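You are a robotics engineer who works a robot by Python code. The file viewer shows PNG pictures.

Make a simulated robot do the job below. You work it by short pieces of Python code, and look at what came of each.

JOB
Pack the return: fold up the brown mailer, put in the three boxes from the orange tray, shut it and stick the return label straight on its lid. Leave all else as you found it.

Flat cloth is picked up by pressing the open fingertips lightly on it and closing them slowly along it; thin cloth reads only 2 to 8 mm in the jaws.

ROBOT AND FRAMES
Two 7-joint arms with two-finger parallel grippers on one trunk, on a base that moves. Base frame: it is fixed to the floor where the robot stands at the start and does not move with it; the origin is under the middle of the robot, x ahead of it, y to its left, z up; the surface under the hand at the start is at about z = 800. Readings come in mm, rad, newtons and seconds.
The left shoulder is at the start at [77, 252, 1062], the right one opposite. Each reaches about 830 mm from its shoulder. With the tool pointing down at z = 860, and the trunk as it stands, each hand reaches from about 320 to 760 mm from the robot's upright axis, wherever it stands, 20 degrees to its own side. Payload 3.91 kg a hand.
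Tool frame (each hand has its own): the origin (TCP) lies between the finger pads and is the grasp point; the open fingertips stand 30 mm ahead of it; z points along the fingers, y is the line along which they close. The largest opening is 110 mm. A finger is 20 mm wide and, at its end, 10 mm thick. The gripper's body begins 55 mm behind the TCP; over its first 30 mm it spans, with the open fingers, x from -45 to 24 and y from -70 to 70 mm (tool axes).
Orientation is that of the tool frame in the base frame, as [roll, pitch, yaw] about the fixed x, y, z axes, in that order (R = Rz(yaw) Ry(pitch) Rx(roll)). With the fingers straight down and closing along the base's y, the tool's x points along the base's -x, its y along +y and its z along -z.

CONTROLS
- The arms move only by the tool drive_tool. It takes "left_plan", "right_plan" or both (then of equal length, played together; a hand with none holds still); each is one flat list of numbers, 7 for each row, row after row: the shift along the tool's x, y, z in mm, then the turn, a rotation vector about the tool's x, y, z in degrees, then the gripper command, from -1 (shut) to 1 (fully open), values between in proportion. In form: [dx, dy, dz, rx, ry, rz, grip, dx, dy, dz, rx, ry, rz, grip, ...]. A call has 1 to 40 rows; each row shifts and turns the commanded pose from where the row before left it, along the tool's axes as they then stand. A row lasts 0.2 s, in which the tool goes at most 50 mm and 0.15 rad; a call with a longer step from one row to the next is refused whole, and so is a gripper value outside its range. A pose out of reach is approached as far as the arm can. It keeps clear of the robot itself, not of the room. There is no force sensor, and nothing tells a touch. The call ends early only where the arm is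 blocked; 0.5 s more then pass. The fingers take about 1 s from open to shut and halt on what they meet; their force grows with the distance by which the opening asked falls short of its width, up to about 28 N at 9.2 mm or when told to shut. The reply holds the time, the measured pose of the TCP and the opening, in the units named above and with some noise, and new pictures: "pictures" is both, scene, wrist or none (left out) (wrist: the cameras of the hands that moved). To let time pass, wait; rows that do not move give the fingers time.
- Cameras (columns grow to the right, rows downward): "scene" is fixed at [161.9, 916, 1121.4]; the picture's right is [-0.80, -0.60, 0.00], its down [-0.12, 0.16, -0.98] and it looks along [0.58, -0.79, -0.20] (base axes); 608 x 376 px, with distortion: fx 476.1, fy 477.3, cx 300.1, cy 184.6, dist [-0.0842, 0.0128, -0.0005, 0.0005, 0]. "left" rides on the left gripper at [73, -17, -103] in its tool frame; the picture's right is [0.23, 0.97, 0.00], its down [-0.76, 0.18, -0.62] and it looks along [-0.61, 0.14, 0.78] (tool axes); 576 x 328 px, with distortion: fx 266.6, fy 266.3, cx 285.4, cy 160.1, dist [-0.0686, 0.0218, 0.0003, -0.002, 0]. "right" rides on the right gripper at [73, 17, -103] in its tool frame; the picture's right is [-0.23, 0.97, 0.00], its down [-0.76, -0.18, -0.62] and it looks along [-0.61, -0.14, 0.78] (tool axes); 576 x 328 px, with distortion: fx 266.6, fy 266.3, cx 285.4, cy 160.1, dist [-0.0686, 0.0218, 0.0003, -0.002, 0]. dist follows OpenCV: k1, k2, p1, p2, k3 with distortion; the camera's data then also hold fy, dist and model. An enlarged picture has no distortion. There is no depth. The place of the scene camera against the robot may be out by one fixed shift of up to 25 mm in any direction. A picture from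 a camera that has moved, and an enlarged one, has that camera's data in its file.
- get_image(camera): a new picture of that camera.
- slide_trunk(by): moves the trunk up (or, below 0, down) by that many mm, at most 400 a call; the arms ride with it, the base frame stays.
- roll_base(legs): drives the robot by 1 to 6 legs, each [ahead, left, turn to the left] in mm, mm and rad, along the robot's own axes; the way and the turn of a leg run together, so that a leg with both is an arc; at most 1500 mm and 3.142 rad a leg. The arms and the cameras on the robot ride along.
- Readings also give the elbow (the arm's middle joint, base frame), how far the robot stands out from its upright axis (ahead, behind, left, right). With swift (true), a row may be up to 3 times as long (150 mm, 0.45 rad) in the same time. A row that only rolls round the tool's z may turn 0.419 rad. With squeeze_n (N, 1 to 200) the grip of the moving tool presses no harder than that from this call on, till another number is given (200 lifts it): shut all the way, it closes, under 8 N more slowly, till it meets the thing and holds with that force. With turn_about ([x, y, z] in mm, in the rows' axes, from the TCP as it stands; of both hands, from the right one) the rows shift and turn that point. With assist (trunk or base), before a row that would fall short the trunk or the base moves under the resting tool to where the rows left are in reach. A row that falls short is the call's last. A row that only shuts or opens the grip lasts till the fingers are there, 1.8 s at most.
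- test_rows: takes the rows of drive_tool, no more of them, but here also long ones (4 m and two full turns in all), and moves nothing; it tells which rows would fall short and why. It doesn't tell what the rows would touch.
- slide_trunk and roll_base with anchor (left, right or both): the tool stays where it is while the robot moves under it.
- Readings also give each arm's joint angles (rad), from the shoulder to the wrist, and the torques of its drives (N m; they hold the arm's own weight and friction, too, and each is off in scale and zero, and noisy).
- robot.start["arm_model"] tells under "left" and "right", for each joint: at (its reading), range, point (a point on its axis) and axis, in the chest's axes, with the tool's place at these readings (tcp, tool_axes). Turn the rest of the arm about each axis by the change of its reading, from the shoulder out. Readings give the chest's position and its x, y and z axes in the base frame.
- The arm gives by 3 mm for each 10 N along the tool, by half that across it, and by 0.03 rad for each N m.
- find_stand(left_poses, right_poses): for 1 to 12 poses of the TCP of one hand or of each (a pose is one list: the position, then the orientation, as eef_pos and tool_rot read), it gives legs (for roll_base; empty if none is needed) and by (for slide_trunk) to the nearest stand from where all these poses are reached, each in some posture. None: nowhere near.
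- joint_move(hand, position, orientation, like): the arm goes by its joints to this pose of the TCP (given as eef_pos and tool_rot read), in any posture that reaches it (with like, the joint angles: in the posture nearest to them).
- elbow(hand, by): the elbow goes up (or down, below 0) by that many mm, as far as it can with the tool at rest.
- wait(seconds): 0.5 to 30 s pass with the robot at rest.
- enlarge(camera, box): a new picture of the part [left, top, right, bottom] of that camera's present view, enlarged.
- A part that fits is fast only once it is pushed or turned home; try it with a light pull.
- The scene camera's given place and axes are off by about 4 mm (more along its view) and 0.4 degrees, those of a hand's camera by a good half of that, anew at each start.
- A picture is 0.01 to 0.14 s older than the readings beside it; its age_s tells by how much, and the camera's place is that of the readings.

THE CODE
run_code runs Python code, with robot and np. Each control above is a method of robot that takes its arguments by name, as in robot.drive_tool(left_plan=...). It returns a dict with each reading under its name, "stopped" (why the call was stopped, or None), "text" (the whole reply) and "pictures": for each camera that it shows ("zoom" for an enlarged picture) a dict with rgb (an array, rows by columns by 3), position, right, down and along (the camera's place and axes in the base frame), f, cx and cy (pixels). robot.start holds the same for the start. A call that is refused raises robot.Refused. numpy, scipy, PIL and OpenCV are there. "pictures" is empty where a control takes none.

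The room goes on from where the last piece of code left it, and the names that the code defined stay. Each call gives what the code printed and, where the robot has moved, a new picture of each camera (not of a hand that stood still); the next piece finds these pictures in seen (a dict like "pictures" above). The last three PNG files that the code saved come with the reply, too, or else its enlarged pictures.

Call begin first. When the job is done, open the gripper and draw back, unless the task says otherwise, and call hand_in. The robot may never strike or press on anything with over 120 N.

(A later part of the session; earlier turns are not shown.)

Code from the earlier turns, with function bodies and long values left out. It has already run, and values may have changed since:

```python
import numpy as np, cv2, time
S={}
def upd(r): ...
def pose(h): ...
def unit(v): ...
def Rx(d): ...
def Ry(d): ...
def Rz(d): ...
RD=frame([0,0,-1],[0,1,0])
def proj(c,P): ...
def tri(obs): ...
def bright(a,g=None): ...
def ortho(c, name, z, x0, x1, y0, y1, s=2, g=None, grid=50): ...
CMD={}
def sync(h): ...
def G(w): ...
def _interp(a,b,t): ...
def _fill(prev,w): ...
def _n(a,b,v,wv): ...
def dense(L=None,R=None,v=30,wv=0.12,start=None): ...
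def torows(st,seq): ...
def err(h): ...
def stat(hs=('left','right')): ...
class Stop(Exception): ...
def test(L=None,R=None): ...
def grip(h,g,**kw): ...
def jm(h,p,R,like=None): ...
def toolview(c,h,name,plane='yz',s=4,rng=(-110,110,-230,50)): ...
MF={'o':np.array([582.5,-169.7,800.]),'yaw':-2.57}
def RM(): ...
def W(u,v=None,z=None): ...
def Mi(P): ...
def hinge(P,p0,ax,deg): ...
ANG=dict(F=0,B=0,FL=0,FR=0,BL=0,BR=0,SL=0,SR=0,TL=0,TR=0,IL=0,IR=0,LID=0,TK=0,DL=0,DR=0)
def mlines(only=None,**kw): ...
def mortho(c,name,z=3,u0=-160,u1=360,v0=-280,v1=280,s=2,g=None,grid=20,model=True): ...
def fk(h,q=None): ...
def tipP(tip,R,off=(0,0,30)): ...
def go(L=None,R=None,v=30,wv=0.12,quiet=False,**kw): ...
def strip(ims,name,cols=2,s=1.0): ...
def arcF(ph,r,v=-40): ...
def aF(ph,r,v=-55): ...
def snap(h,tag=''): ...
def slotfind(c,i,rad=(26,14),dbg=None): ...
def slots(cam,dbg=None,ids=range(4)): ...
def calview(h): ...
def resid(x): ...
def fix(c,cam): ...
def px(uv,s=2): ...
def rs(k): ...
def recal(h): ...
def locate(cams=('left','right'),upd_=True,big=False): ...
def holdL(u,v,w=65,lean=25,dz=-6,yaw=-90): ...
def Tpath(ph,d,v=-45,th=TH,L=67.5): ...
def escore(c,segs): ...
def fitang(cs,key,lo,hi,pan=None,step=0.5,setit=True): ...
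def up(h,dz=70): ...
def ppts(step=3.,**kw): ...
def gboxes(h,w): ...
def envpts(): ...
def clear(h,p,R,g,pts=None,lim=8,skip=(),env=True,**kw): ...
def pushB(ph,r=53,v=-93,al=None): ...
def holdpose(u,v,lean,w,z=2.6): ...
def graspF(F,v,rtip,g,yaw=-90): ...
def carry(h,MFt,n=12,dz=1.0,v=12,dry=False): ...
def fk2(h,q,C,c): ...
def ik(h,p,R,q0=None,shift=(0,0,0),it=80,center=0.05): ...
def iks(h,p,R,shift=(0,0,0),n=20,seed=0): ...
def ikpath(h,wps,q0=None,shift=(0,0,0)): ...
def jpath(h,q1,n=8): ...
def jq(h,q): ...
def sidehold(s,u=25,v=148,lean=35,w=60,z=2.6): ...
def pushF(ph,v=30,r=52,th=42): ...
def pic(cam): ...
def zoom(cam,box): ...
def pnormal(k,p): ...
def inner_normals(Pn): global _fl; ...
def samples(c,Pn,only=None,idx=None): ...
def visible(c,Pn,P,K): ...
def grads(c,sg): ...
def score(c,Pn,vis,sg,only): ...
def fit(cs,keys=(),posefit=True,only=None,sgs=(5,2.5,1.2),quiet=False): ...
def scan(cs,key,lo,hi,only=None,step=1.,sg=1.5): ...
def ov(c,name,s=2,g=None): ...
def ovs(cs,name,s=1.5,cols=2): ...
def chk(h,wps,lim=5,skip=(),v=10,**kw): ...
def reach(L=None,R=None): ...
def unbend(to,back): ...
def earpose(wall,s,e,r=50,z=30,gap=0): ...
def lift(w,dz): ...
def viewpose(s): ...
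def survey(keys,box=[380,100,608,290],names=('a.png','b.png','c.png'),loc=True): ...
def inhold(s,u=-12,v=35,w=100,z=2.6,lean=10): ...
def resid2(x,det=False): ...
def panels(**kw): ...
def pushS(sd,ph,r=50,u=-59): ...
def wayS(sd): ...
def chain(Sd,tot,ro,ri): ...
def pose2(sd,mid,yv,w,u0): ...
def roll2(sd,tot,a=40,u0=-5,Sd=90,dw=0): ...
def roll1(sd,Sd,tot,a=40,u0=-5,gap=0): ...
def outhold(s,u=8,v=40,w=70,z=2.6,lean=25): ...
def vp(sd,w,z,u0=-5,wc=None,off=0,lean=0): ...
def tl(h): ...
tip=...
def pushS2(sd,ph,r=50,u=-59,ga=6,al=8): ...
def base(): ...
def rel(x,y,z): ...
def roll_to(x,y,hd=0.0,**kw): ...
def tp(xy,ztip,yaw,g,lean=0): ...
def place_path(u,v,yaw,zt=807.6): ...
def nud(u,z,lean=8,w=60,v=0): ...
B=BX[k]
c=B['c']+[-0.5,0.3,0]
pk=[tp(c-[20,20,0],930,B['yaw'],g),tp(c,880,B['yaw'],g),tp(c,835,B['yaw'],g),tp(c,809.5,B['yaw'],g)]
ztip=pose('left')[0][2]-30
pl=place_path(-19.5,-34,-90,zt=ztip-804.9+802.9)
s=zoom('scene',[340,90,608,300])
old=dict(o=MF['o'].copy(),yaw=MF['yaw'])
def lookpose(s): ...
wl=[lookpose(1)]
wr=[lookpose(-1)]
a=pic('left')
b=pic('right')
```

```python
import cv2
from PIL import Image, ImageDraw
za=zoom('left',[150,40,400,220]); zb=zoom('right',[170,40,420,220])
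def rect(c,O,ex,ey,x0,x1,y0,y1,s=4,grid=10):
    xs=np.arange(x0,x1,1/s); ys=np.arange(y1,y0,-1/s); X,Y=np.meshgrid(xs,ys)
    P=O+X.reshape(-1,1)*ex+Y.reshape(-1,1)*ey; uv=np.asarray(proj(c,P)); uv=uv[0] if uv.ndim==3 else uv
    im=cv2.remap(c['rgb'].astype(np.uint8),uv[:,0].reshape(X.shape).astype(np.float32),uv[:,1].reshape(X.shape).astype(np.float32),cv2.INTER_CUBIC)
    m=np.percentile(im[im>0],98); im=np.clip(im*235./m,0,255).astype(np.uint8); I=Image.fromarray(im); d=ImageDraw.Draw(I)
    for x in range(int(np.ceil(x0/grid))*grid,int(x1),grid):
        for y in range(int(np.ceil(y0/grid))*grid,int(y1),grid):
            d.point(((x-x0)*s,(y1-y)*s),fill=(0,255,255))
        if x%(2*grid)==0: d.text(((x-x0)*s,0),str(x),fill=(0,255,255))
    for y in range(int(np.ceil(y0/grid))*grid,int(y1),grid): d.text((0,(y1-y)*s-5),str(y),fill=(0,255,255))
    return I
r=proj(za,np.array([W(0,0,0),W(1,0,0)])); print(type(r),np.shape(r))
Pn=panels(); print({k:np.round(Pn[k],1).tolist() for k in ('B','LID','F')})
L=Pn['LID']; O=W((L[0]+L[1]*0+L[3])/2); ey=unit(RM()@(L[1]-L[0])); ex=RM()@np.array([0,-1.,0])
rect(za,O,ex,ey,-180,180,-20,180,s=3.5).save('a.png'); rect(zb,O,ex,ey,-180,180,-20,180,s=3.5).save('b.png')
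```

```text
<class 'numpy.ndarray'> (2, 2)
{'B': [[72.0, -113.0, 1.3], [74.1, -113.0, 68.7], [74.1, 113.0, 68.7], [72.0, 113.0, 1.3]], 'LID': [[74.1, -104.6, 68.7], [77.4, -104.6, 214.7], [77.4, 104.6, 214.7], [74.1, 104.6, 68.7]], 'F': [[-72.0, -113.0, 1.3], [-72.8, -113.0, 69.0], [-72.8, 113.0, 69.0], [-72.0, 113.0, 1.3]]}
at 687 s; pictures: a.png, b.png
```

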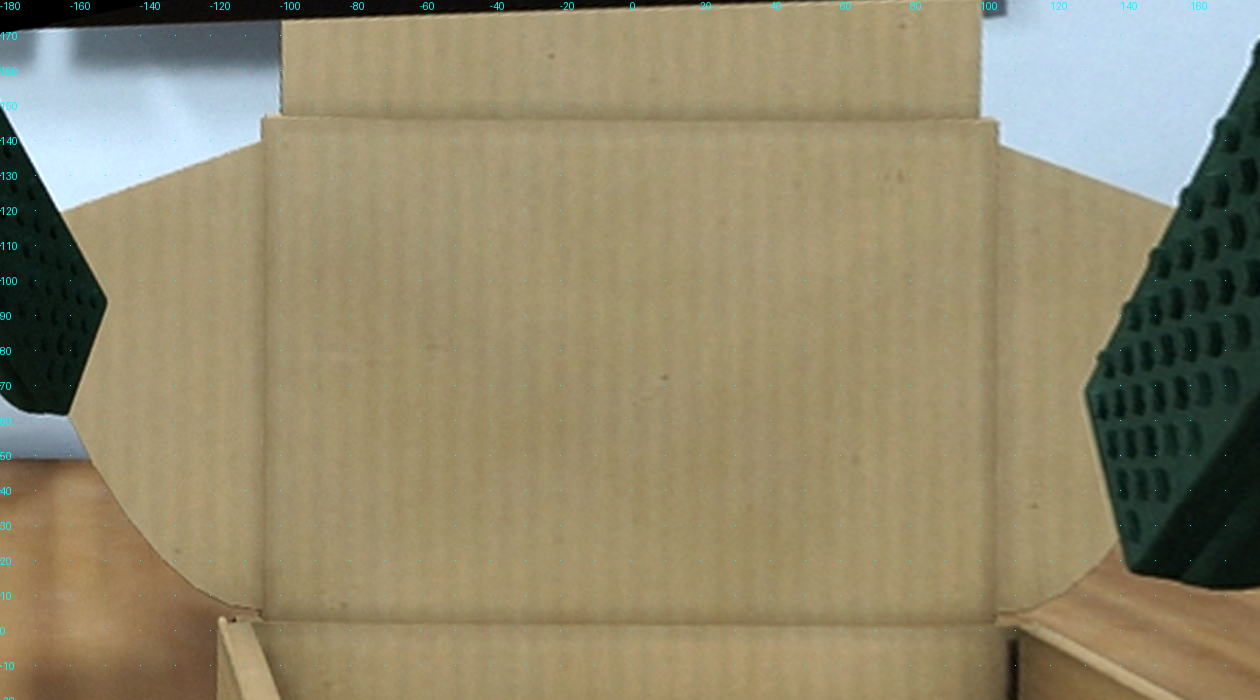

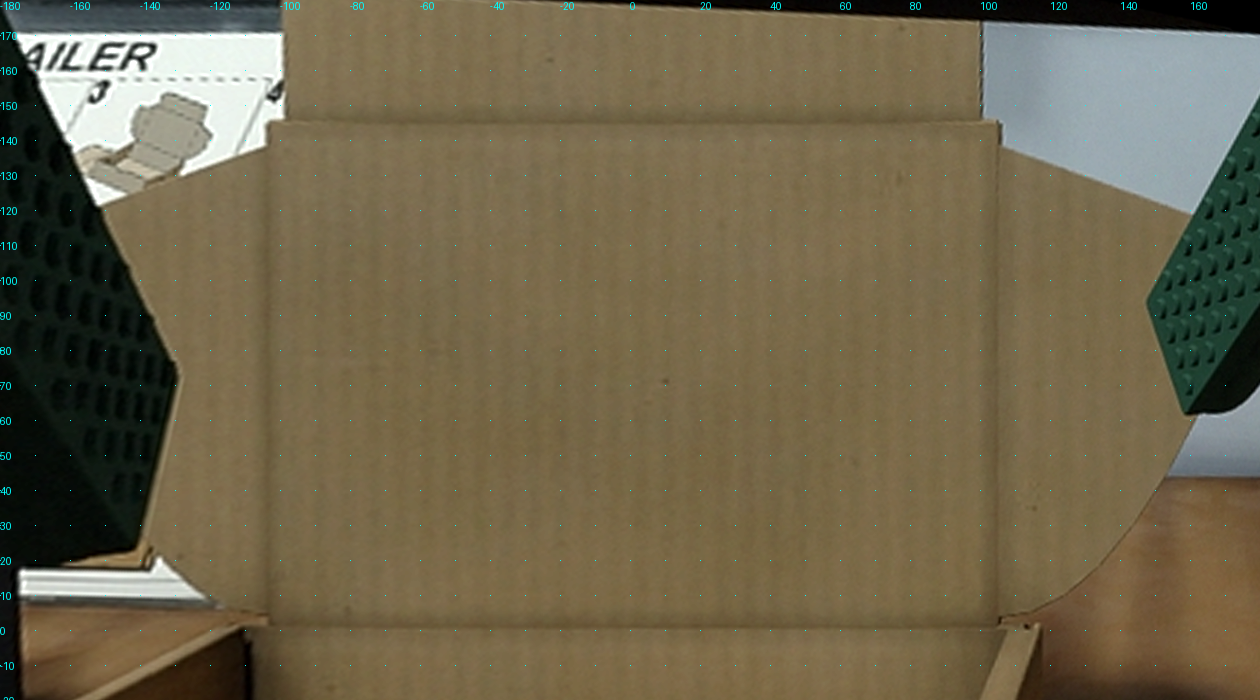

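```python
MF.update(o=np.array([513.6,-43.2,800]),yaw=-1.7)
HG=np.array([75.3,0,70.]); LL=144.; VD=104.5
def lidax(lam):
    a=np.radians(lam); return np.array([-np.sin(a),0,np.cos(a)]),np.array([np.cos(a),0,np.sin(a)])   # along, outer normal
def tuckgrip(lam,th,v=-35,r=18,g=-1):
    d,n=lidax(lam); t,m=lidax(lam+th); R=RM()@Ry(-(lam+th))@Rz(90)@RD
    return tipP(W(HG+LL*d+r*t+[0,v,0]),R),R,g
def wallpinch(sd,u=-35,z=42,lean=20,g=-1):
    R=RM()@Ry(-lean)@RD; return tipP(W(u,sd*112.8,z),R),R,g
def lidang(lam,th=0,ph=0): return dict(LID=lam+90-ANG['B'],TK=th,DL=ph,DR=ph)
l0=-1.3
wl=[wallpinch(1,u=-55,z=120,g=G(30)),wallpinch(1,g=G(30))]
wr=[(W(-60,-110,300),RM()@Rz(30)@Ry(-10)@RD,G(40)),(W(20,-60,335),RM()@Rz(80)@RD,G(40)),tuckgrip(l0,0,r=80,g=G(36)),tuckgrip(l0,0,g=G(30))]
chk('left',wl,lim=10); chk('right',wr,lim=10)
for th in (0,30,60,102): print(th,clear('right',*tuckgrip(l0,th,g=G(3)),**lidang(l0,th),lim=15),clear('left',*wallpinch(1,g=G(10)),**lidang(l0,th),lim=15,skip=[('tip','SL'),('fin','SL'),('tip','IL'),('fin','IL')]))
print(reach(L=wl),reach(R=wr+[tuckgrip(l0,th) for th in range(10,103,15)]+[tuckgrip(l0,102)]))
```

```text
chk left {}
chk right {}
0 [('tip+', 'TK', 0.3), ('fin+', 'TK', 0.3), ('tip-', 'TK', 2.7), ('fin-', 'TK', 2.7)] [('tip+', 'FL', 6.1), ('fin+', 'FL', 6.1), ('tip-', 'FL', 3.9), ('fin-', 'FL', 3.9)]
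30 [('tip+', 'TK', 0.7), ('fin+', 'TK', 0.7), ('tip-', 'TK', 2.3), ('fin-', 'TK', 2.3)] [('tip+', 'FL', 6.1), ('fin+', 'FL', 6.1), ('tip-', 'FL', 3.9), ('fin-', 'FL', 3.9)]
60 [('tip+', 'TK', 0.9), ('fin+', 'TK', 0.9), ('tip-', 'TK', 2.1), ('fin-', 'TK', 2.1)] [('tip+', 'FL', 6.1), ('fin+', 'FL', 6.1), ('tip-', 'FL', 3.9), ('fin-', 'FL', 3.9)]
102 [('tip+', 'LID', 14.1), ('tip+', 'TK', 0.8), ('fin+', 'TK', 0.8), ('tip-', 'TK', 2.2), ('fin-', 'TK', 2.2)] [('tip+', 'FL', 6.1), ('fin+', 'FL', 6.1), ('tip-', 'FL', 3.9), ('fin-', 'FL', 3.9)]
right hand would fall short: row 5, 6 (row 5: the arm would meet the robot's body; short by 39.0 mm and 0.105 rad; another posture of the arm reaches the last pose; with assist the robot looks for a place from which the rows are in reach)
True False
at 687 s; pictures: scene
```

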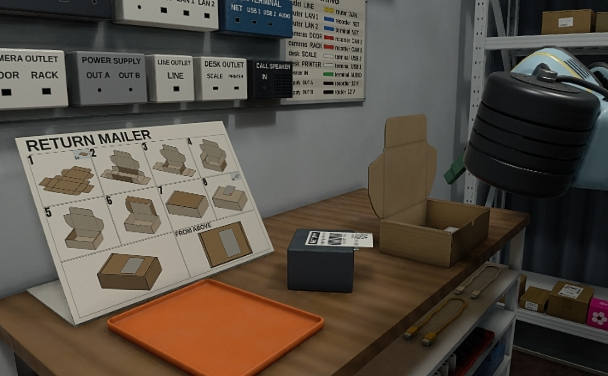

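```python
go(L=[(W(-90,125,190),RM()@Ry(-25)@RD,G(30))]+wl[:1],v=30,wv=0.13); go(L=wl[1:],v=15)
a=pic('left'); ov(a,'a.png')
for v in (-35,-60,-75):
    wr=[(W(-60,-110,300),RM()@Rz(30)@Ry(-10)@RD,G(40)),(W(20,-60,335),RM()@Rz(80)@RD,G(40)),tuckgrip(l0,0,v,r=80,g=G(36)),tuckgrip(l0,0,v,g=G(30))]
    print(v,reach(R=wr),[reach(R=wr+[tuckgrip(l0,th,v) for th in np.linspace(10,tm,6)]) for tm in (60,80,102)])
```

```text
L p [453.6  71.4 947.4] err [ 1.9 -0.1 -0.8] aerr [0.5 0.8 0.2] w 29.8 q [ 2.28  0.63 -1.54  2.01  1.4  -1.57  1.39] elb [ 317.  373. 1106.]
L p [473.3  72.  869. ] err [ 1.6  1.1 -1.2] aerr [0.4 0.8 0.1] w 29.8 q [ 2.11  0.62 -1.62  1.96  1.21 -1.46  1.37] elb [ 322.  365. 1066.]
right hand would fall short: row 5, 6 (row 5: the arm is stretched; short by 36.0 mm and 0.087 rad; no clear posture reaches the last pose from here; it does with the base 100.0 mm ahead and 0.0 to the left; it does with the tool turned by [-0.017, -0.524, 0.0] rad about the base axes; with assist the robot looks for a place from which the rows are in reach)
right hand would fall short: row 5, 6 (row 5: the arm is stretched; short by 36.0 mm and 0.087 rad; another posture of the arm reaches the last pose; with assist the robot looks for a place from which the rows are in reach)
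right hand would fall short: row 5, 6 (row 5: the arm is stretched; short by 36.0 mm and 0.087 rad; another posture of the arm reaches the last pose; with assist the robot looks for a place from which the rows are in reach)
right hand would fall short: row 5, 6 (row 5: the arm is stretched; short by 36.0 mm and 0.087 rad; another posture of the arm reaches the last pose; with assist the robot looks for a place from which the rows are in reach)
-35 False [False, False, False]
right hand would fall short: row 5, 6 (row 5: the arm is stretched; short by 29.0 mm and 0.087 rad; the last pose is in reach with the trunk moved by 50.0 mm; with assist the robot looks for a place from which the rows are in reach)
right hand would fall short: row 5, 6 (row 5: the arm is stretched; short by 29.0 mm and 0.087 rad; another posture of the arm reaches the last pose; with assist the robot looks for a place from which the rows are in reach)
right hand would fall short: row 5, 6 (row 5: the arm is stretched; short by 29.0 mm and 0.087 rad; another posture of the arm reaches the last pose; with assist the robot looks for a place from which the rows are in reach)
right hand would fall short: row 5, 6 (row 5: the arm is stretched; short by 29.0 mm and 0.087 rad; another posture of the arm reaches the last pose; with assist the robot looks for a place from which the rows are in reach)
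-60 False [False, False, False]
right hand would fall short: row 5, 6 (row 5: the arm would meet the robot's body; short by 24.0 mm and 0.07 rad; another posture of the arm reaches the last pose; with assist the robot looks for a place from which the rows are in reach)
right hand would fall short: row 5, 6 (row 5: the arm would meet the robot's body; short by 24.0 mm and 0.07 rad; another posture of the arm reaches the last pose; with assist the robot looks for a place from which the rows are in reach)
right hand would fall short: row 5, 6 (row 5: the arm would meet the robot's body; short by 24.0 mm and 0.07 rad; another posture of the arm reaches the last pose; with assist the robot looks for a place from which the rows are in reach)
right hand would fall short: row 5, 6 (row 5: the arm would meet the robot's body; short by 24.0 mm and 0.07 rad; another posture of the arm reaches the last pose; with assist the robot looks for a place from which the rows are in reach)
-75 False [False, False, False]
at 691 s; pictures: scene, left, a.png
```

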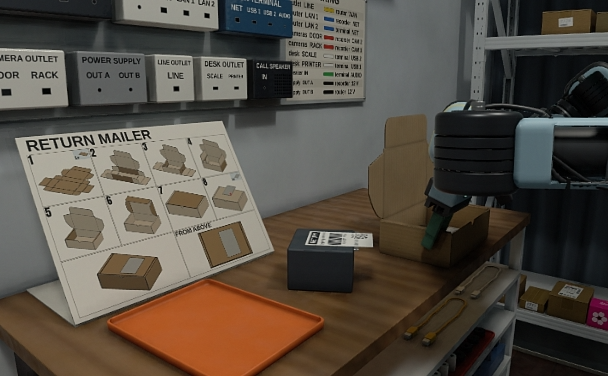

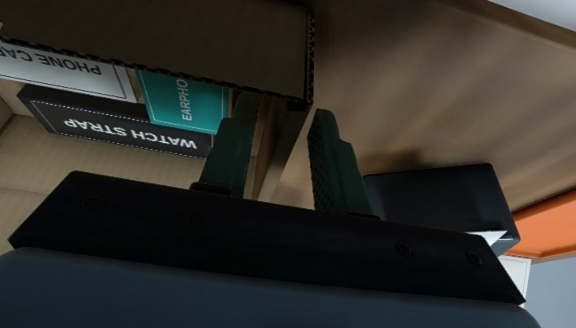

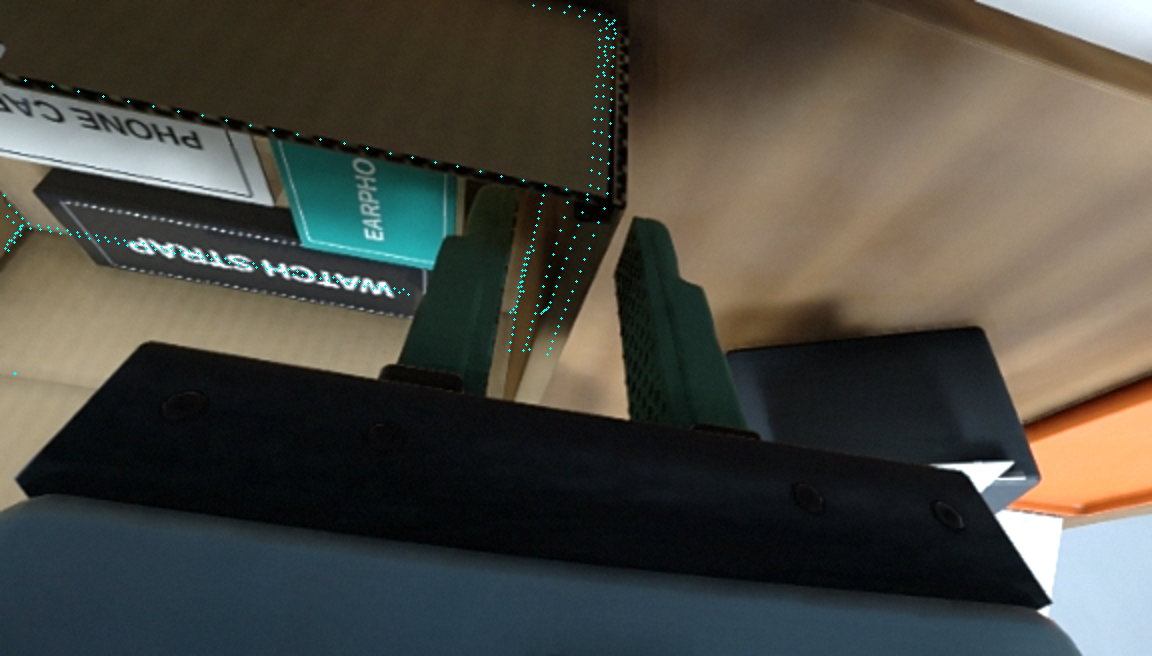

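```python
def trunk(by):
    r=upd(robot.slide_trunk(by=by,anchor='both')); print(r['stopped'],S['chest position'],S['trunk travel left (down, up)'])
    stat(['left','right'])
    for h in ('left','right'):
        g=CMD[h][2]; sync(h); recal(h); CMD[h][2]=g
trunk(100)
for v in (-40,-60):
    wr=[(W(-60,-110,300),RM()@Rz(30)@Ry(-10)@RD,G(40)),(W(20,-60,335),RM()@Rz(80)@RD,G(40)),tuckgrip(l0,0,v,r=75,g=G(36)),tuckgrip(l0,0,v,g=G(30))]
    print(v,reach(R=wr),[reach(R=wr+[tuckgrip(l0,th,v) for th in np.linspace(10,tm,6)]) for tm in (102,)])
```

```text
None [-20.9, -40.4, 1181.9] [-435.0, 79.0]
L p [473.9  71.5 867.5] err [ 2.2  0.6 -2.7] aerr [0.5 0.7 0.2] w 29.8 q [ 1.83  0.56 -1.78  1.8   1.05 -1.25  1.37] elb [ 304.  353. 1127.]
R p [ 380.3 -159.9  999.8] err [ 0.2 -0.3 -0.2] aerr [ 0.2  0.1 -0.1] w 110.0 q [ 2.    0.82 -1.79  2.43  0.61 -1.14  1.37] elb [ 226. -528. 1175.]
recal left [-1.   0.7  2.1] [0. 0. 0.]
recal right [-1.2  1.4  0.1] [-0.01 -0.02 -0.09]
right hand would fall short: row 5, 6 (row 5: the arm is stretched; short by 18.0 mm and 0.052 rad; no clear posture reaches the last pose from here; it does with the base 100.0 mm ahead and 0.0 to the left; it does with the tool turned by [-0.017, -0.524, 0.0] rad about the base axes; with assist the robot looks for a place from which the rows are in reach)
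right hand would fall short: row 5, 6 (row 5: the arm is stretched; short by 18.0 mm and 0.052 rad; another posture of the arm reaches the last pose; with assist the robot looks for a place from which the rows are in reach)
-40 False [False]
right hand would fall short: row 5, 6 (row 5: the arm is stretched; short by 11.0 mm and 0.035 rad; another posture of the arm reaches the last pose; with assist the robot looks for a place from which the rows are in reach)
right hand would fall short: row 5, 6 (row 5: the arm is stretched; short by 11.0 mm and 0.035 rad; another posture of the arm reaches the last pose; with assist the robot looks for a place from which the rows are in reach)
-60 False [False]
at 697 s; pictures: scene
```

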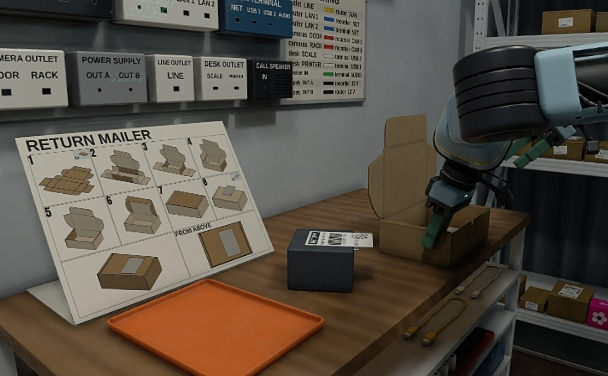

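```python
roll_to(-8,-40,base()[2],anchor='both')
print(np.round(Mi(tip('left')),1))
for v in (-40,):
    wr=[(W(-60,-110,300),RM()@Rz(30)@Ry(-10)@RD,G(40)),(W(20,-60,335),RM()@Rz(80)@RD,G(40)),tuckgrip(l0,0,v,r=75,g=G(36)),tuckgrip(l0,0,v,g=G(30))]
    print(v,reach(R=wr),[reach(R=wr+[tuckgrip(l0,th,v) for th in np.linspace(10,tm,6)]) for tm in (102,)])
```

```text
None [-34.6  -41.4   -0.04]
recal left [0.8 0.2 0.3] [0. 0. 0.]
recal right [ 0.7 -0.5  1.1] [ 0.07 -0.12  0.11]
L p [474.1  71.  869.9] err [ 0.6 -0.4  0.4] aerr [0. 0. 0.] w 29.8 q [ 1.82  0.59 -1.77  1.88  1.02 -1.29  1.43] elb [ 324.  358. 1126.]
R p [ 381.8 -160.  1000.5] err [0.7 0.1 0.5] aerr [0.  0.1 0.1] w 110.0 q [ 1.98  0.83 -1.77  2.5   0.58 -1.2   1.4 ] elb [ 246. -528. 1171.]
[-33.  113.2  41.6]
-40 True [True]
at 703 s; pictures: scene
```

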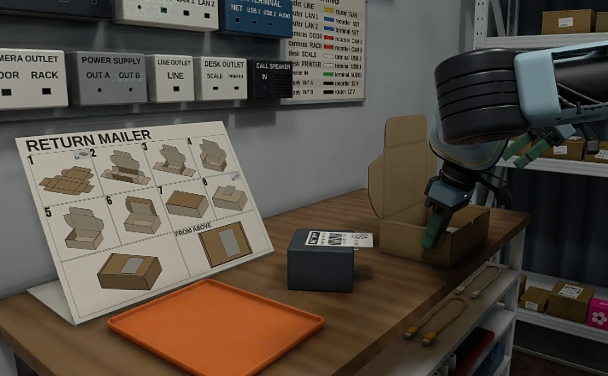

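```python
go(L=[wallpinch(1,g=G(30))],v=5); grip('left',-1,squeeze_n=20)
go(R=wr[:3],v=30,wv=0.13)
s=zoom('scene',[340,60,608,280]); ov(s,'a.png'); b=pic('right'); ov(b,'b.png')
```

```text
L p [471.5  72.2 869.4] err [-0.2  1.3 -0.8] aerr [ 0.1 -0.1  0.1] w 29.8 q [ 1.82  0.6  -1.77  1.9   1.   -1.29  1.45] elb [ 319.  362. 1125.]
L p [471.6  72.2 869.2] err [-0.1  1.3 -1. ] aerr [-0.1 -0.2  0.1] w 9.1 q [ 1.82  0.6  -1.77  1.91  1.   -1.29  1.44] elb [ 323.  361. 1121.]
R p [ 593.6  -84.8 1118.8] err [ 0.3  0.8 -0.1] aerr [-0.1  0.3 -0. ] w 36.1 q [ 2.21 -0.18 -1.6   0.41  1.74 -1.78 -0.98] elb [ 326. -218. 1247.]
at 709 s; pictures: scene, right, left, a.png, b.png
```

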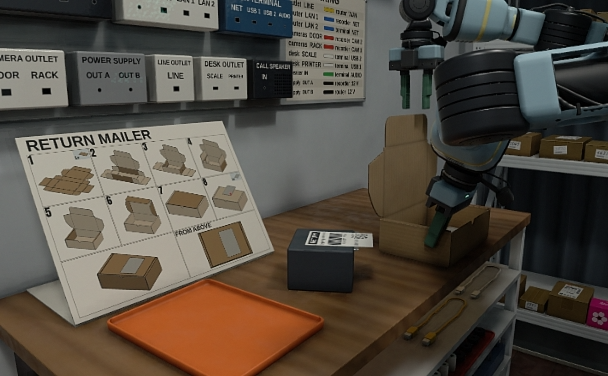

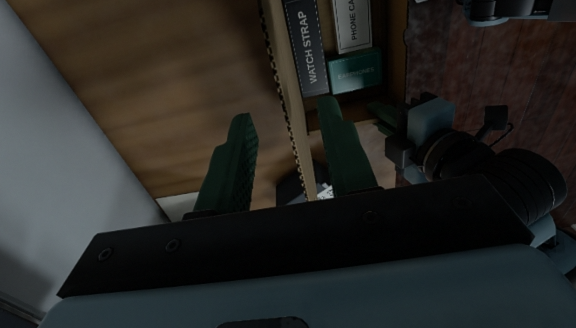

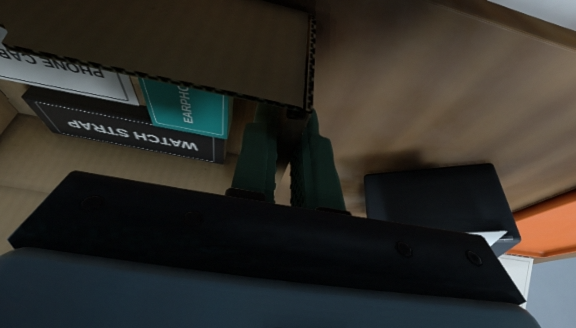

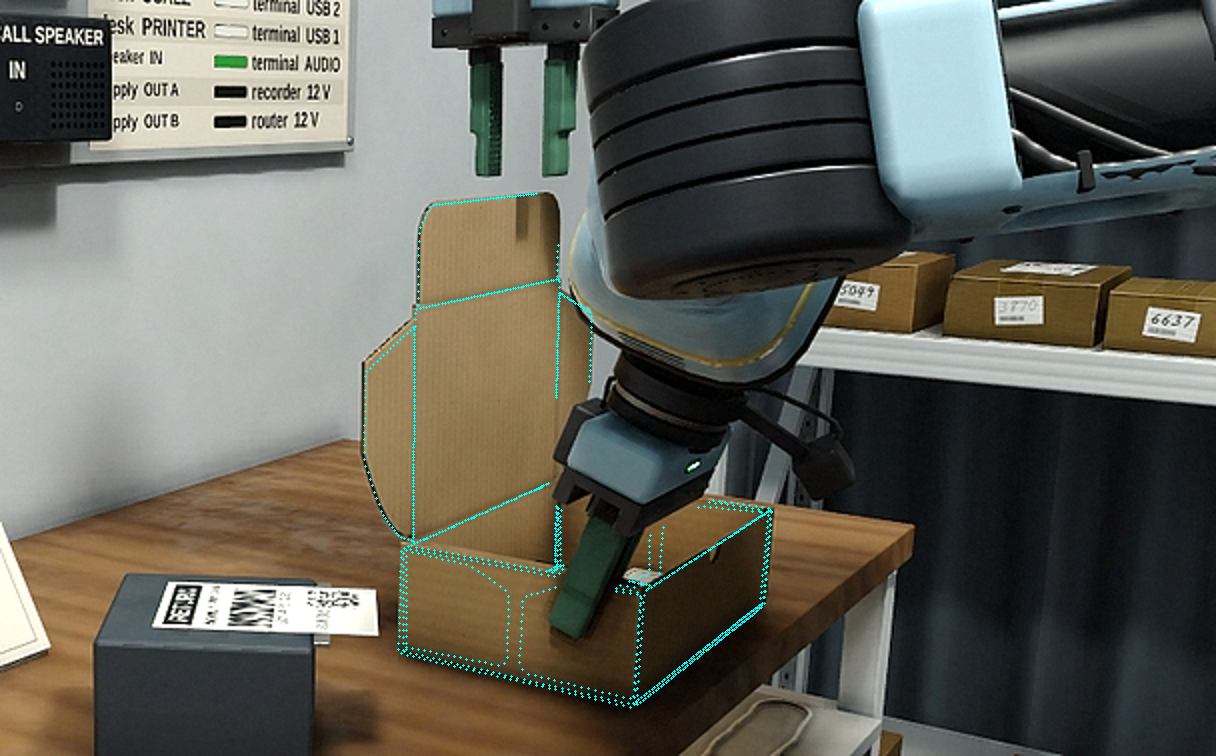

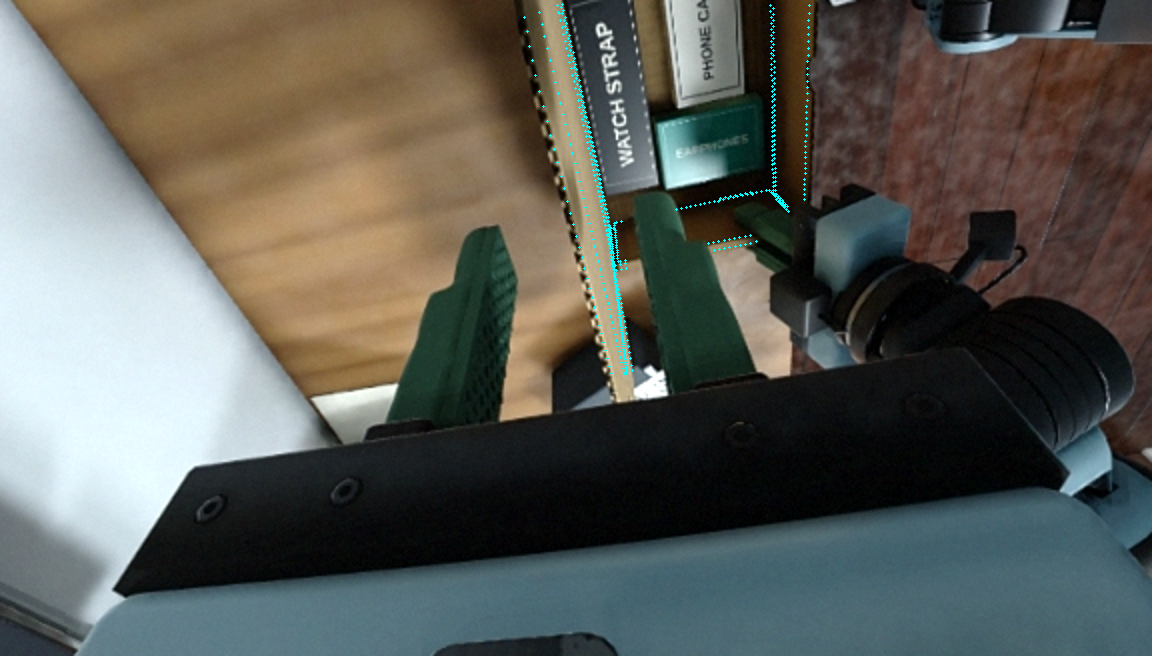

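```python
v=-40
go(R=[tuckgrip(l0,0,v,g=G(30))],v=15); grip('right',-1,squeeze_n=200)
go(R=[tuckgrip(l0,th,v) for th in np.linspace(5,60,12)],v=8,wv=0.07); stat(['left'])
ANG.update(TK=60); s=zoom('scene',[340,60,608,280]); ov(s,'a.png'); b=pic('right'); ov(b,'b.png')
```

```text
R p [ 592.4  -85.1 1061.6] err [ 0.4  0.4 -0.4] aerr [-0.4 -0.1 -0.1] w 30.3 q [ 2.15 -0.08 -1.67  0.62  1.77 -1.67 -0.87] elb [ 336. -248. 1223.]
R p [ 592.6  -85.  1061.5] err [ 0.6  0.5 -0.5] aerr [-0.4 -0.1 -0.1] w 2.3 q [ 2.15 -0.09 -1.67  0.62  1.77 -1.67 -0.88] elb [ 336. -248. 1223.]
R p [ 547.8  -83.6 1039.1] err [-2.1  0.7  0.2] aerr [0.1 0.3 0.1] w 2.3 q [ 2.18  0.26 -1.94  1.83  0.64 -1.33  0.27] elb [ 330. -363. 1237.]
L p [471.8  69.8 869.6] err [ 0.1 -1.1 -0.6] aerr [0.  0.1 0.1] w 9.2 q [ 1.8   0.58 -1.78  1.88  0.99 -1.27  1.44] elb [ 322.  360. 1129.]
at 716 s; pictures: scene, right, a.png, b.png
```

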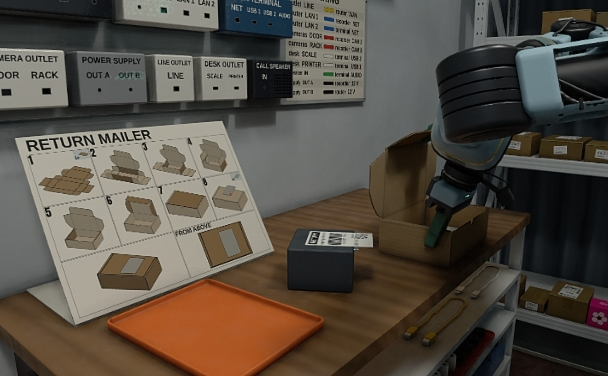

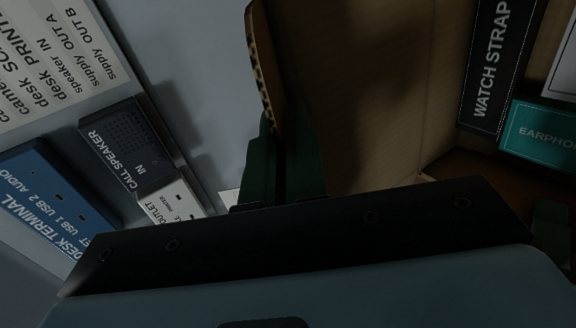

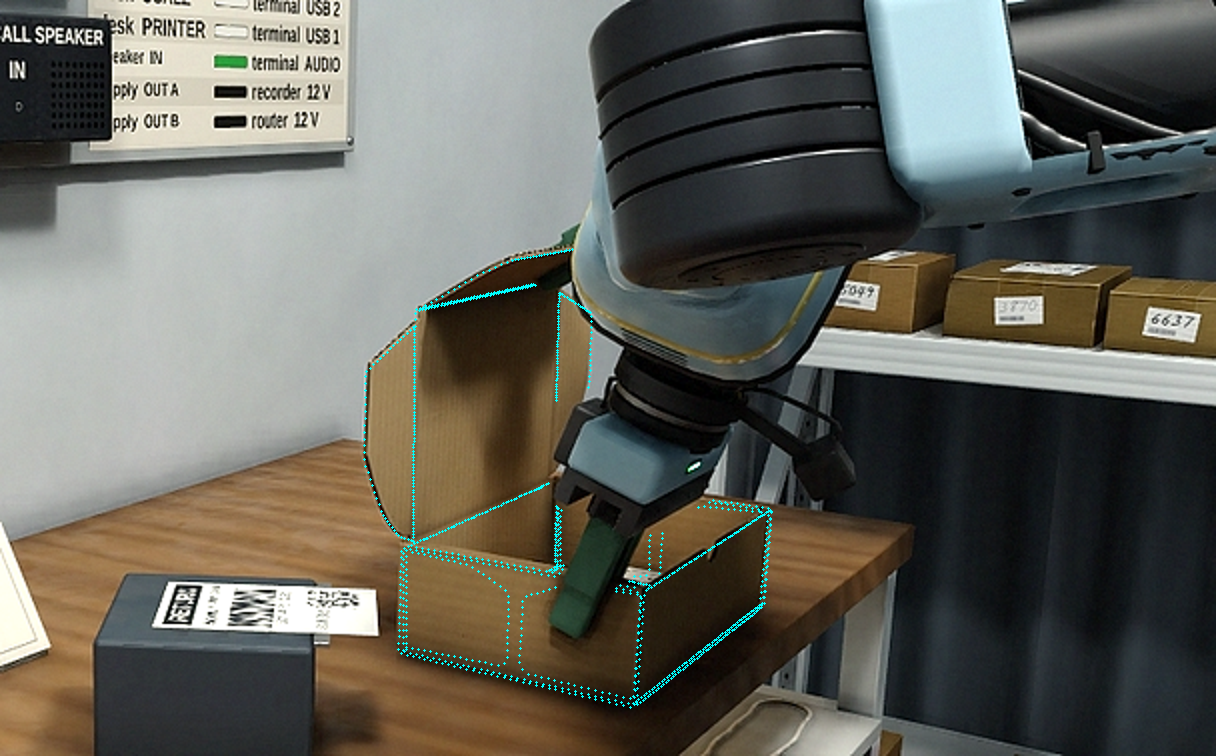

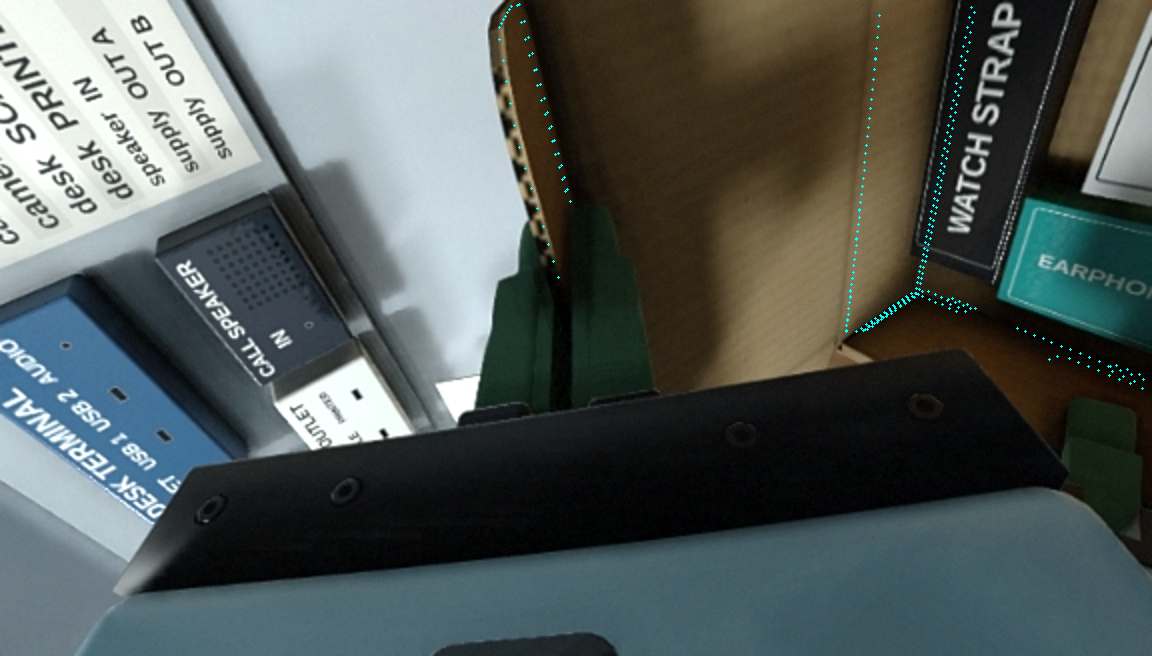

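```python
wp=[tuckgrip(l0,th,v) for th in np.linspace(65,102,9)]
if reach(R=wp):
    go(R=wp,v=8,wv=0.07); stat(['left'])
    ANG.update(TK=102); s=zoom('scene',[340,60,608,280]); ov(s,'a.png')
    go(R=[tuckgrip(l0,th,v) for th in np.linspace(97,66,7)],v=8,wv=0.08)
    grip('right',G(30))
    go(R=[tuckgrip(l0,66,v,r=90,g=G(30))],v=15)
    ANG.update(TK=65); s=zoom('scene',[340,60,608,280]); b=pic('right'); print(scan([s,b],'TK',45,85)); ov(s,'b.png'); ov(b,'c.png')
```

```text
R p [ 543.7  -81.9 1006.2] err [-0.1  2.2  1.1] aerr [ 0.2 -0.   0. ] w 2.3 q [ 1.94  0.13 -2.2   1.74 -0.25 -1.75  0.61] elb [ 339. -326. 1152.]
L p [471.5  69.9 869.1] err [-0.2 -1.  -1.1] aerr [0.  0.1 0.1] w 9.2 q [ 1.81  0.59 -1.78  1.89  1.   -1.27  1.44] elb [ 323.  360. 1124.]
R p [ 546.7  -84.1 1035.8] err [-0.9  0.1  1.3] aerr [ 0.2  0.1 -0.2] w 2.3 q [ 2.08  0.27 -1.89  1.86  0.45 -1.43  0.28] elb [ 333. -368. 1209.]
R p [ 547.9  -85.4 1036.4] err [ 0.3 -1.2  1.9] aerr [0.1 0.  0. ] w 30.3 q [ 2.08  0.28 -1.89  1.86  0.45 -1.42  0.28] elb [ 332. -373. 1208.]
R p [ 481.3  -82.9 1066.1] err [-1.2 -0.6  0.9] aerr [0.1 0.1 0.2] w 30.3 q [ 2.15  0.29 -1.84  2.1   0.52 -1.62  0.33] elb [ 329. -374. 1228.]
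scan TK 64.0 144.5 med 100.1
64.0
at 725 s; pictures: scene, right, a.png, b.png, c.png
```

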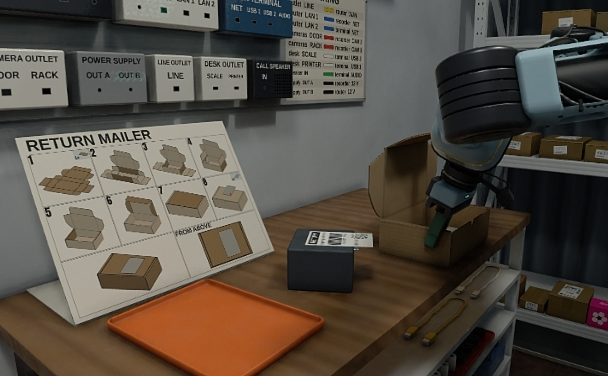

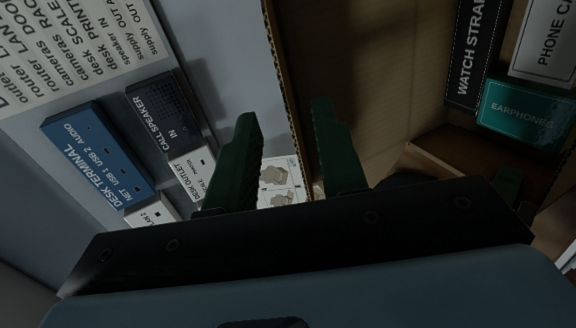

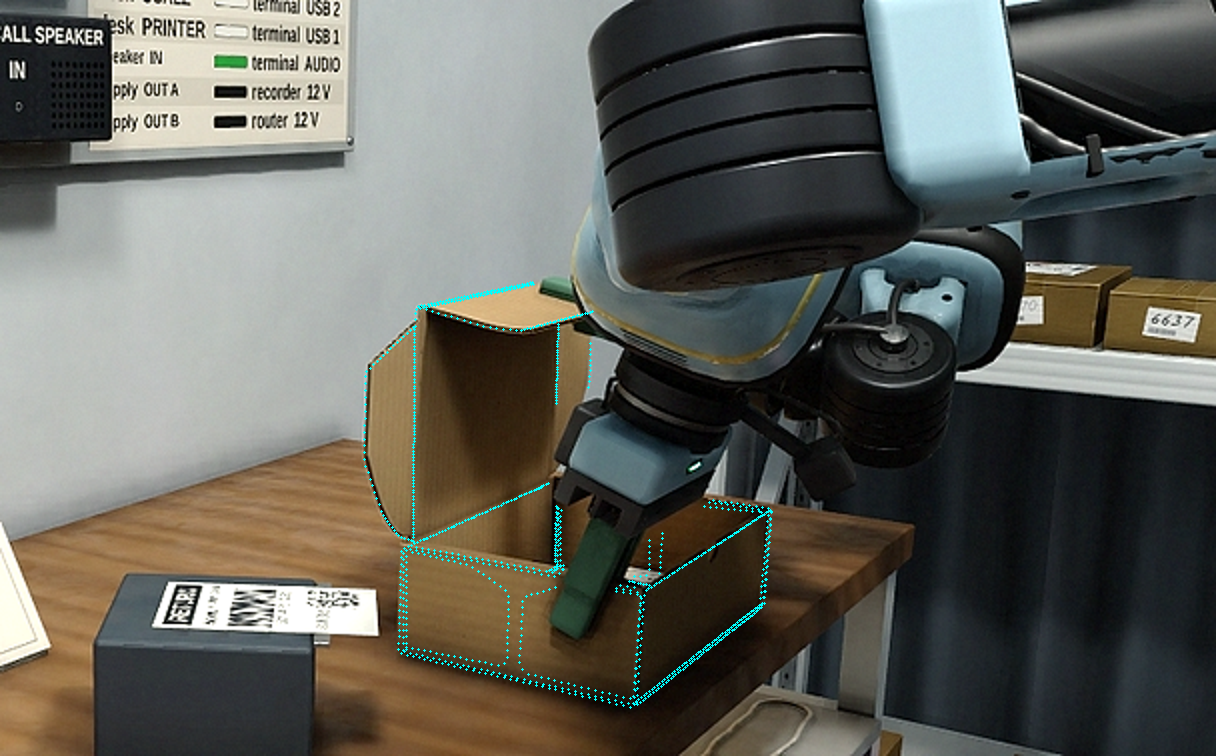

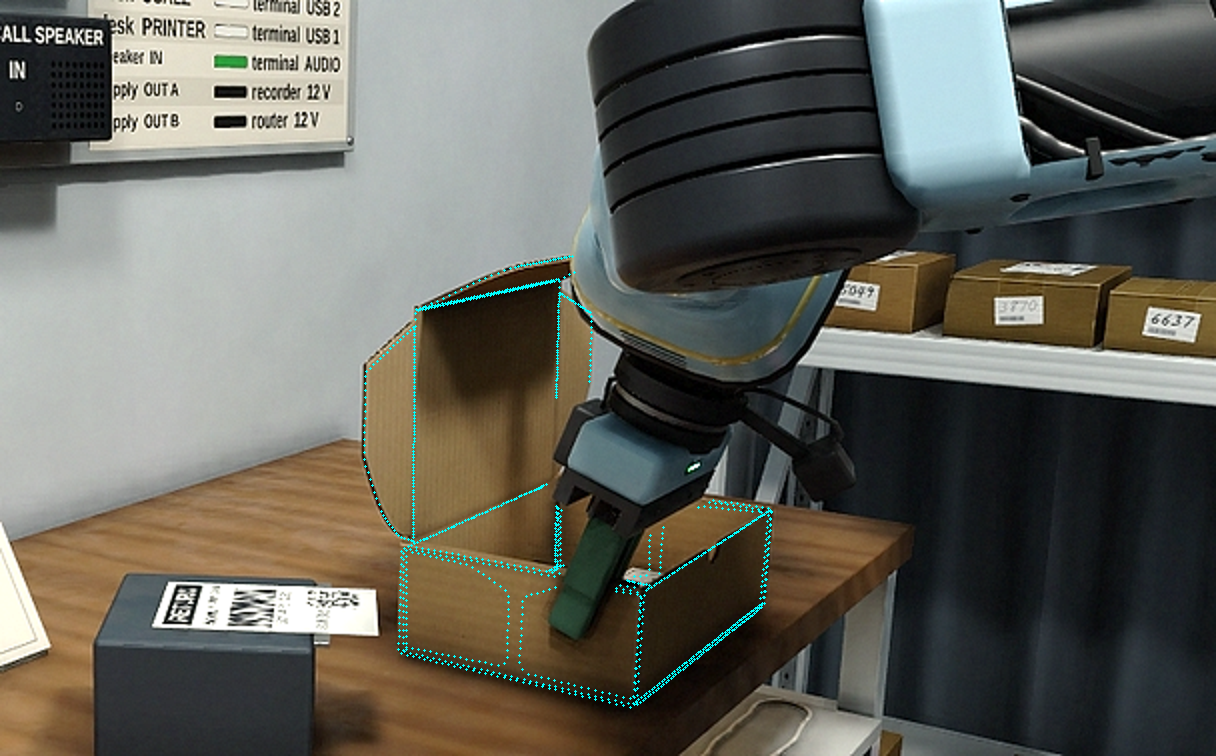

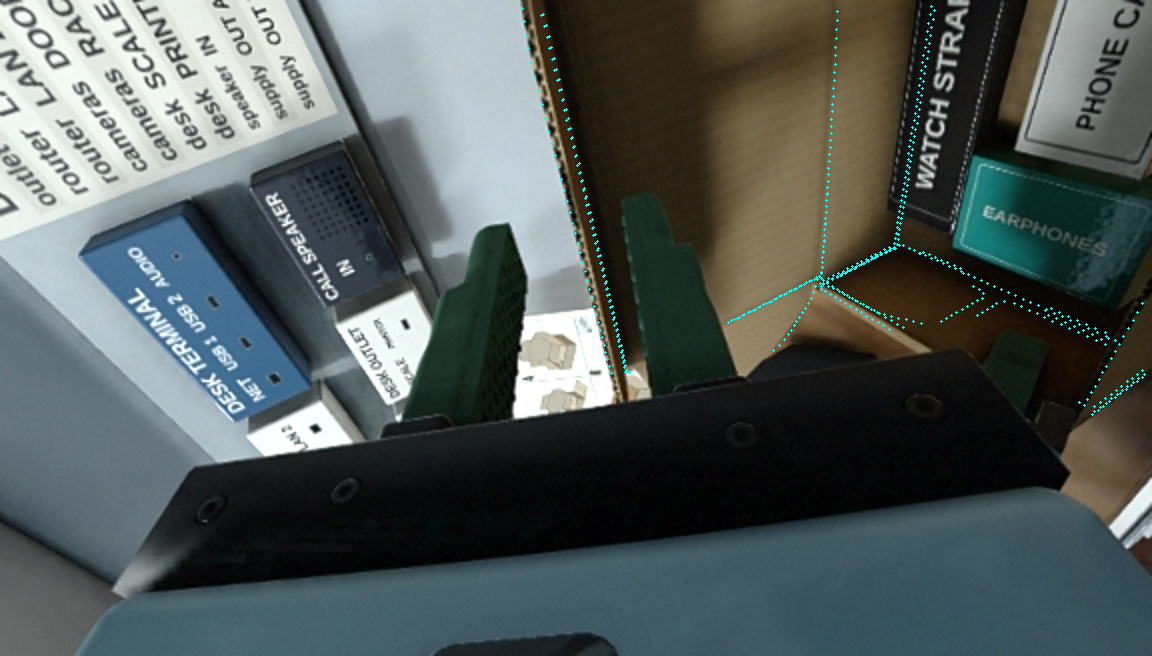

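```python
ANG['TK']=64.
def flapgrip(sd,lam,ph,s0=84,w0=28,tau=48,back=0,g=-1):
    d,n=lidax(lam); a=np.radians(ph); wv=np.cos(a)*np.array([0,sd,0])-np.sin(a)*n; t=np.radians(tau)
    z=-(np.cos(t)*d+np.sin(t)*wv); x=np.cos(t)*wv-np.sin(t)*d; R=RM()@np.c_[x,np.cross(z,x),z]
    return tipP(W(HG+s0*d+[0,sd*VD,0]+w0*wv-z*back),R),R,g
print(gboxes('left',3))
for sd,h in ((1,'left'),(-1,'right')):
    for lam,ph in ((l0,0),(l0,45),(l0,75),(l0,93),(20,93),(40,91),(48,90)):
        print(h,lam,ph,clear(h,*flapgrip(sd,lam,ph,g=G(3)),**lidang(lam,64,ph),lim=18,skip=[(a_,b_) for a_ in('tip','fin') for b_ in('DL','DR')]))
    print('open',[clear(h,*flapgrip(sd,46,90,g=G(16),back=bk),**lidang(46,64,88),lim=12,skip=[(a_,b_) for a_ in('tip','fin') for b_ in('DL','DR')]) for bk in (0,30,60)])
```

```text
{'tip+': ([-10, 10], [1.5, 11.5], [1, 30]), 'fin+': ([-11, 11], [1.5, 16.0], [-45, 1]), 'car+': ([-14, 14], [3.5, 17.5], [-66, -45]), 'tip-': ([-10, 10], [-11.5, -1.5], [1, 30]), 'fin-': ([-11, 11], [-16.0, -1.5], [-45, 1]), 'car-': ([-14, 14], [-17.5, -3.5], [-66, -45]), 'body': ([-25, 25], [-57, 57], [-105, -55]), 'bump': ([-45, -24], [-38, 38], [-97, -59]), 'cam': ([58, 96], [-37, 3], [-130, -90]), 'brk': ([25, 80], [-29, -5], [-135, -112]), 'flange': ([-33, 33], [-33, 33], [-140, -105])}
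left -1.3 0 []
left -1.3 45 []
left -1.3 75 [('bump', 'TK', 16.7)]
left -1.3 93 [('bump', 'TK', 9.2)]
left 20 93 [('bump', 'TK', 8.8)]
left 40 91 [('bump', 'TK', 9.4)]
left 48 90 [('car+', 'F', 15.9), ('car-', 'F', 15.9), ('body', 'F', 15.2), ('bump', 'TK', 9.7), ('car+', 'FL', 17.3), ('body', 'FL', 14.4), ('fin+', 'SL', 17.7), ('car+', 'SL', 14.9), ('body', 'SL', 13.0), ('car+', 'IL', 16.7), ('body', 'IL', 17.4)]
open [[('bump', 'TK', 9.8)], [], []]
right -1.3 0 []
right -1.3 45 []
right -1.3 75 [('bump', 'TK', 16.7)]
right -1.3 93 [('bump', 'TK', 9.2)]
right 20 93 [('bump', 'TK', 8.8)]
right 40 91 [('bump', 'TK', 9.4)]
right 48 90 [('car+', 'F', 15.9), ('car-', 'F', 15.9), ('body', 'F', 15.2), ('bump', 'TK', 9.7), ('car-', 'FR', 17.3), ('body', 'FR', 14.4), ('fin-', 'SR', 17.7), ('car-', 'SR', 14.9), ('body', 'SR', 13.0), ('car-', 'IR', 16.7), ('body', 'IR', 17.4)]
open [[('bump', 'TK', 9.8)], [], []]
at 725 s; pictures: none, as the robot has not moved
```

```python
grip('left',G(30),squeeze_n=200); go(L=[wallpinch(1,u=-62,z=115,g=G(30))],v=20)
def apF(sd): return [(W(-45,sd*200,200),RM()@Rx(-sd*25)@Rz(-sd*60)@RD,G(30)),flapgrip(sd,l0,0,back=70,g=G(30))]
def seqF(sd): return [flapgrip(sd,l0,0,g=G(30))]+[flapgrip(sd,l0,ph) for ph in np.linspace(15,93,6)]+[flapgrip(sd,lam,92) for lam in (10,20,30,40,48)]+[flapgrip(sd,48,90,back=60)]
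wl=apF(1); wr=[(W(-50,-110,270),RM()@Ry(-45)@Rz(85)@RD,G(30))]+apF(-1)
chk('left',wl,lim=12); chk('right',wr,lim=12)
print(reach(L=wl+seqF(1)),reach(R=wr+seqF(-1)))
```

```text
L p [471.   70.8 870.4] err [-0.7 -0.1  0.2] aerr [ 0.   0.2 -0.3] w 30.0 q [ 1.81  0.59 -1.78  1.89  1.   -1.28  1.44] elb [ 324.  358. 1127.]
L p [445.8  71.9 943.1] err [ 1.1  0.2 -0.1] aerr [-0.   0.2 -0.4] w 30.0 q [ 1.92  0.64 -1.7   2.05  1.12 -1.4   1.48] elb [ 318.  373. 1163.]
chk left {}
chk right {}
True True
at 727 s; pictures: scene, left
```

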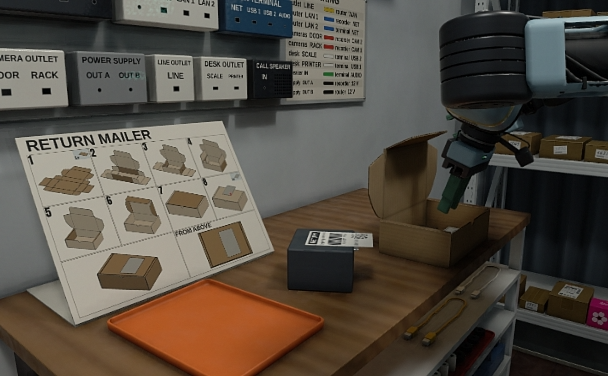

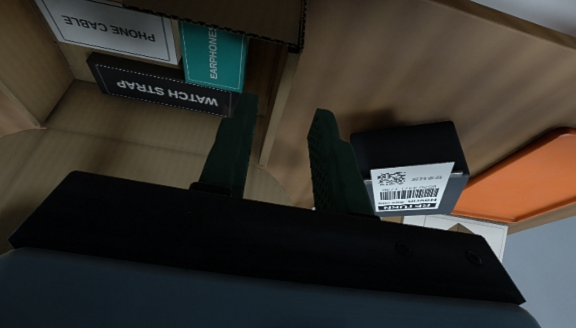

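```python
go(L=wl,v=30,wv=0.13); go(R=wr,v=30,wv=0.13)
print(reach(L=seqF(1),R=seqF(-1)))
a=pic('left'); b=pic('right'); s=zoom('scene',[340,90,608,300]); ov(a,'a.png'); ov(b,'b.png'); ov(s,'c.png')
```

```text
L p [ 598.8  160.3 1020.6] err [ 0.4 -0.9 -0.3] aerr [ 0.   0.2 -0.2] w 30.0 q [ 1.79  0.67 -1.32  1.02  2.19 -1.38 -1.29] elb [ 309.  384. 1137.]
R p [ 586.1 -252.9 1021.4] err [-0.1 -0.6  0.5] aerr [0.2 0.3 0.2] w 30.3 q [ 1.75  0.6  -1.24  1.02  2.11 -1.38 -1.24] elb [ 285. -470. 1130.]
True
at 734 s; pictures: scene, right, left, a.png, b.png, c.png
```

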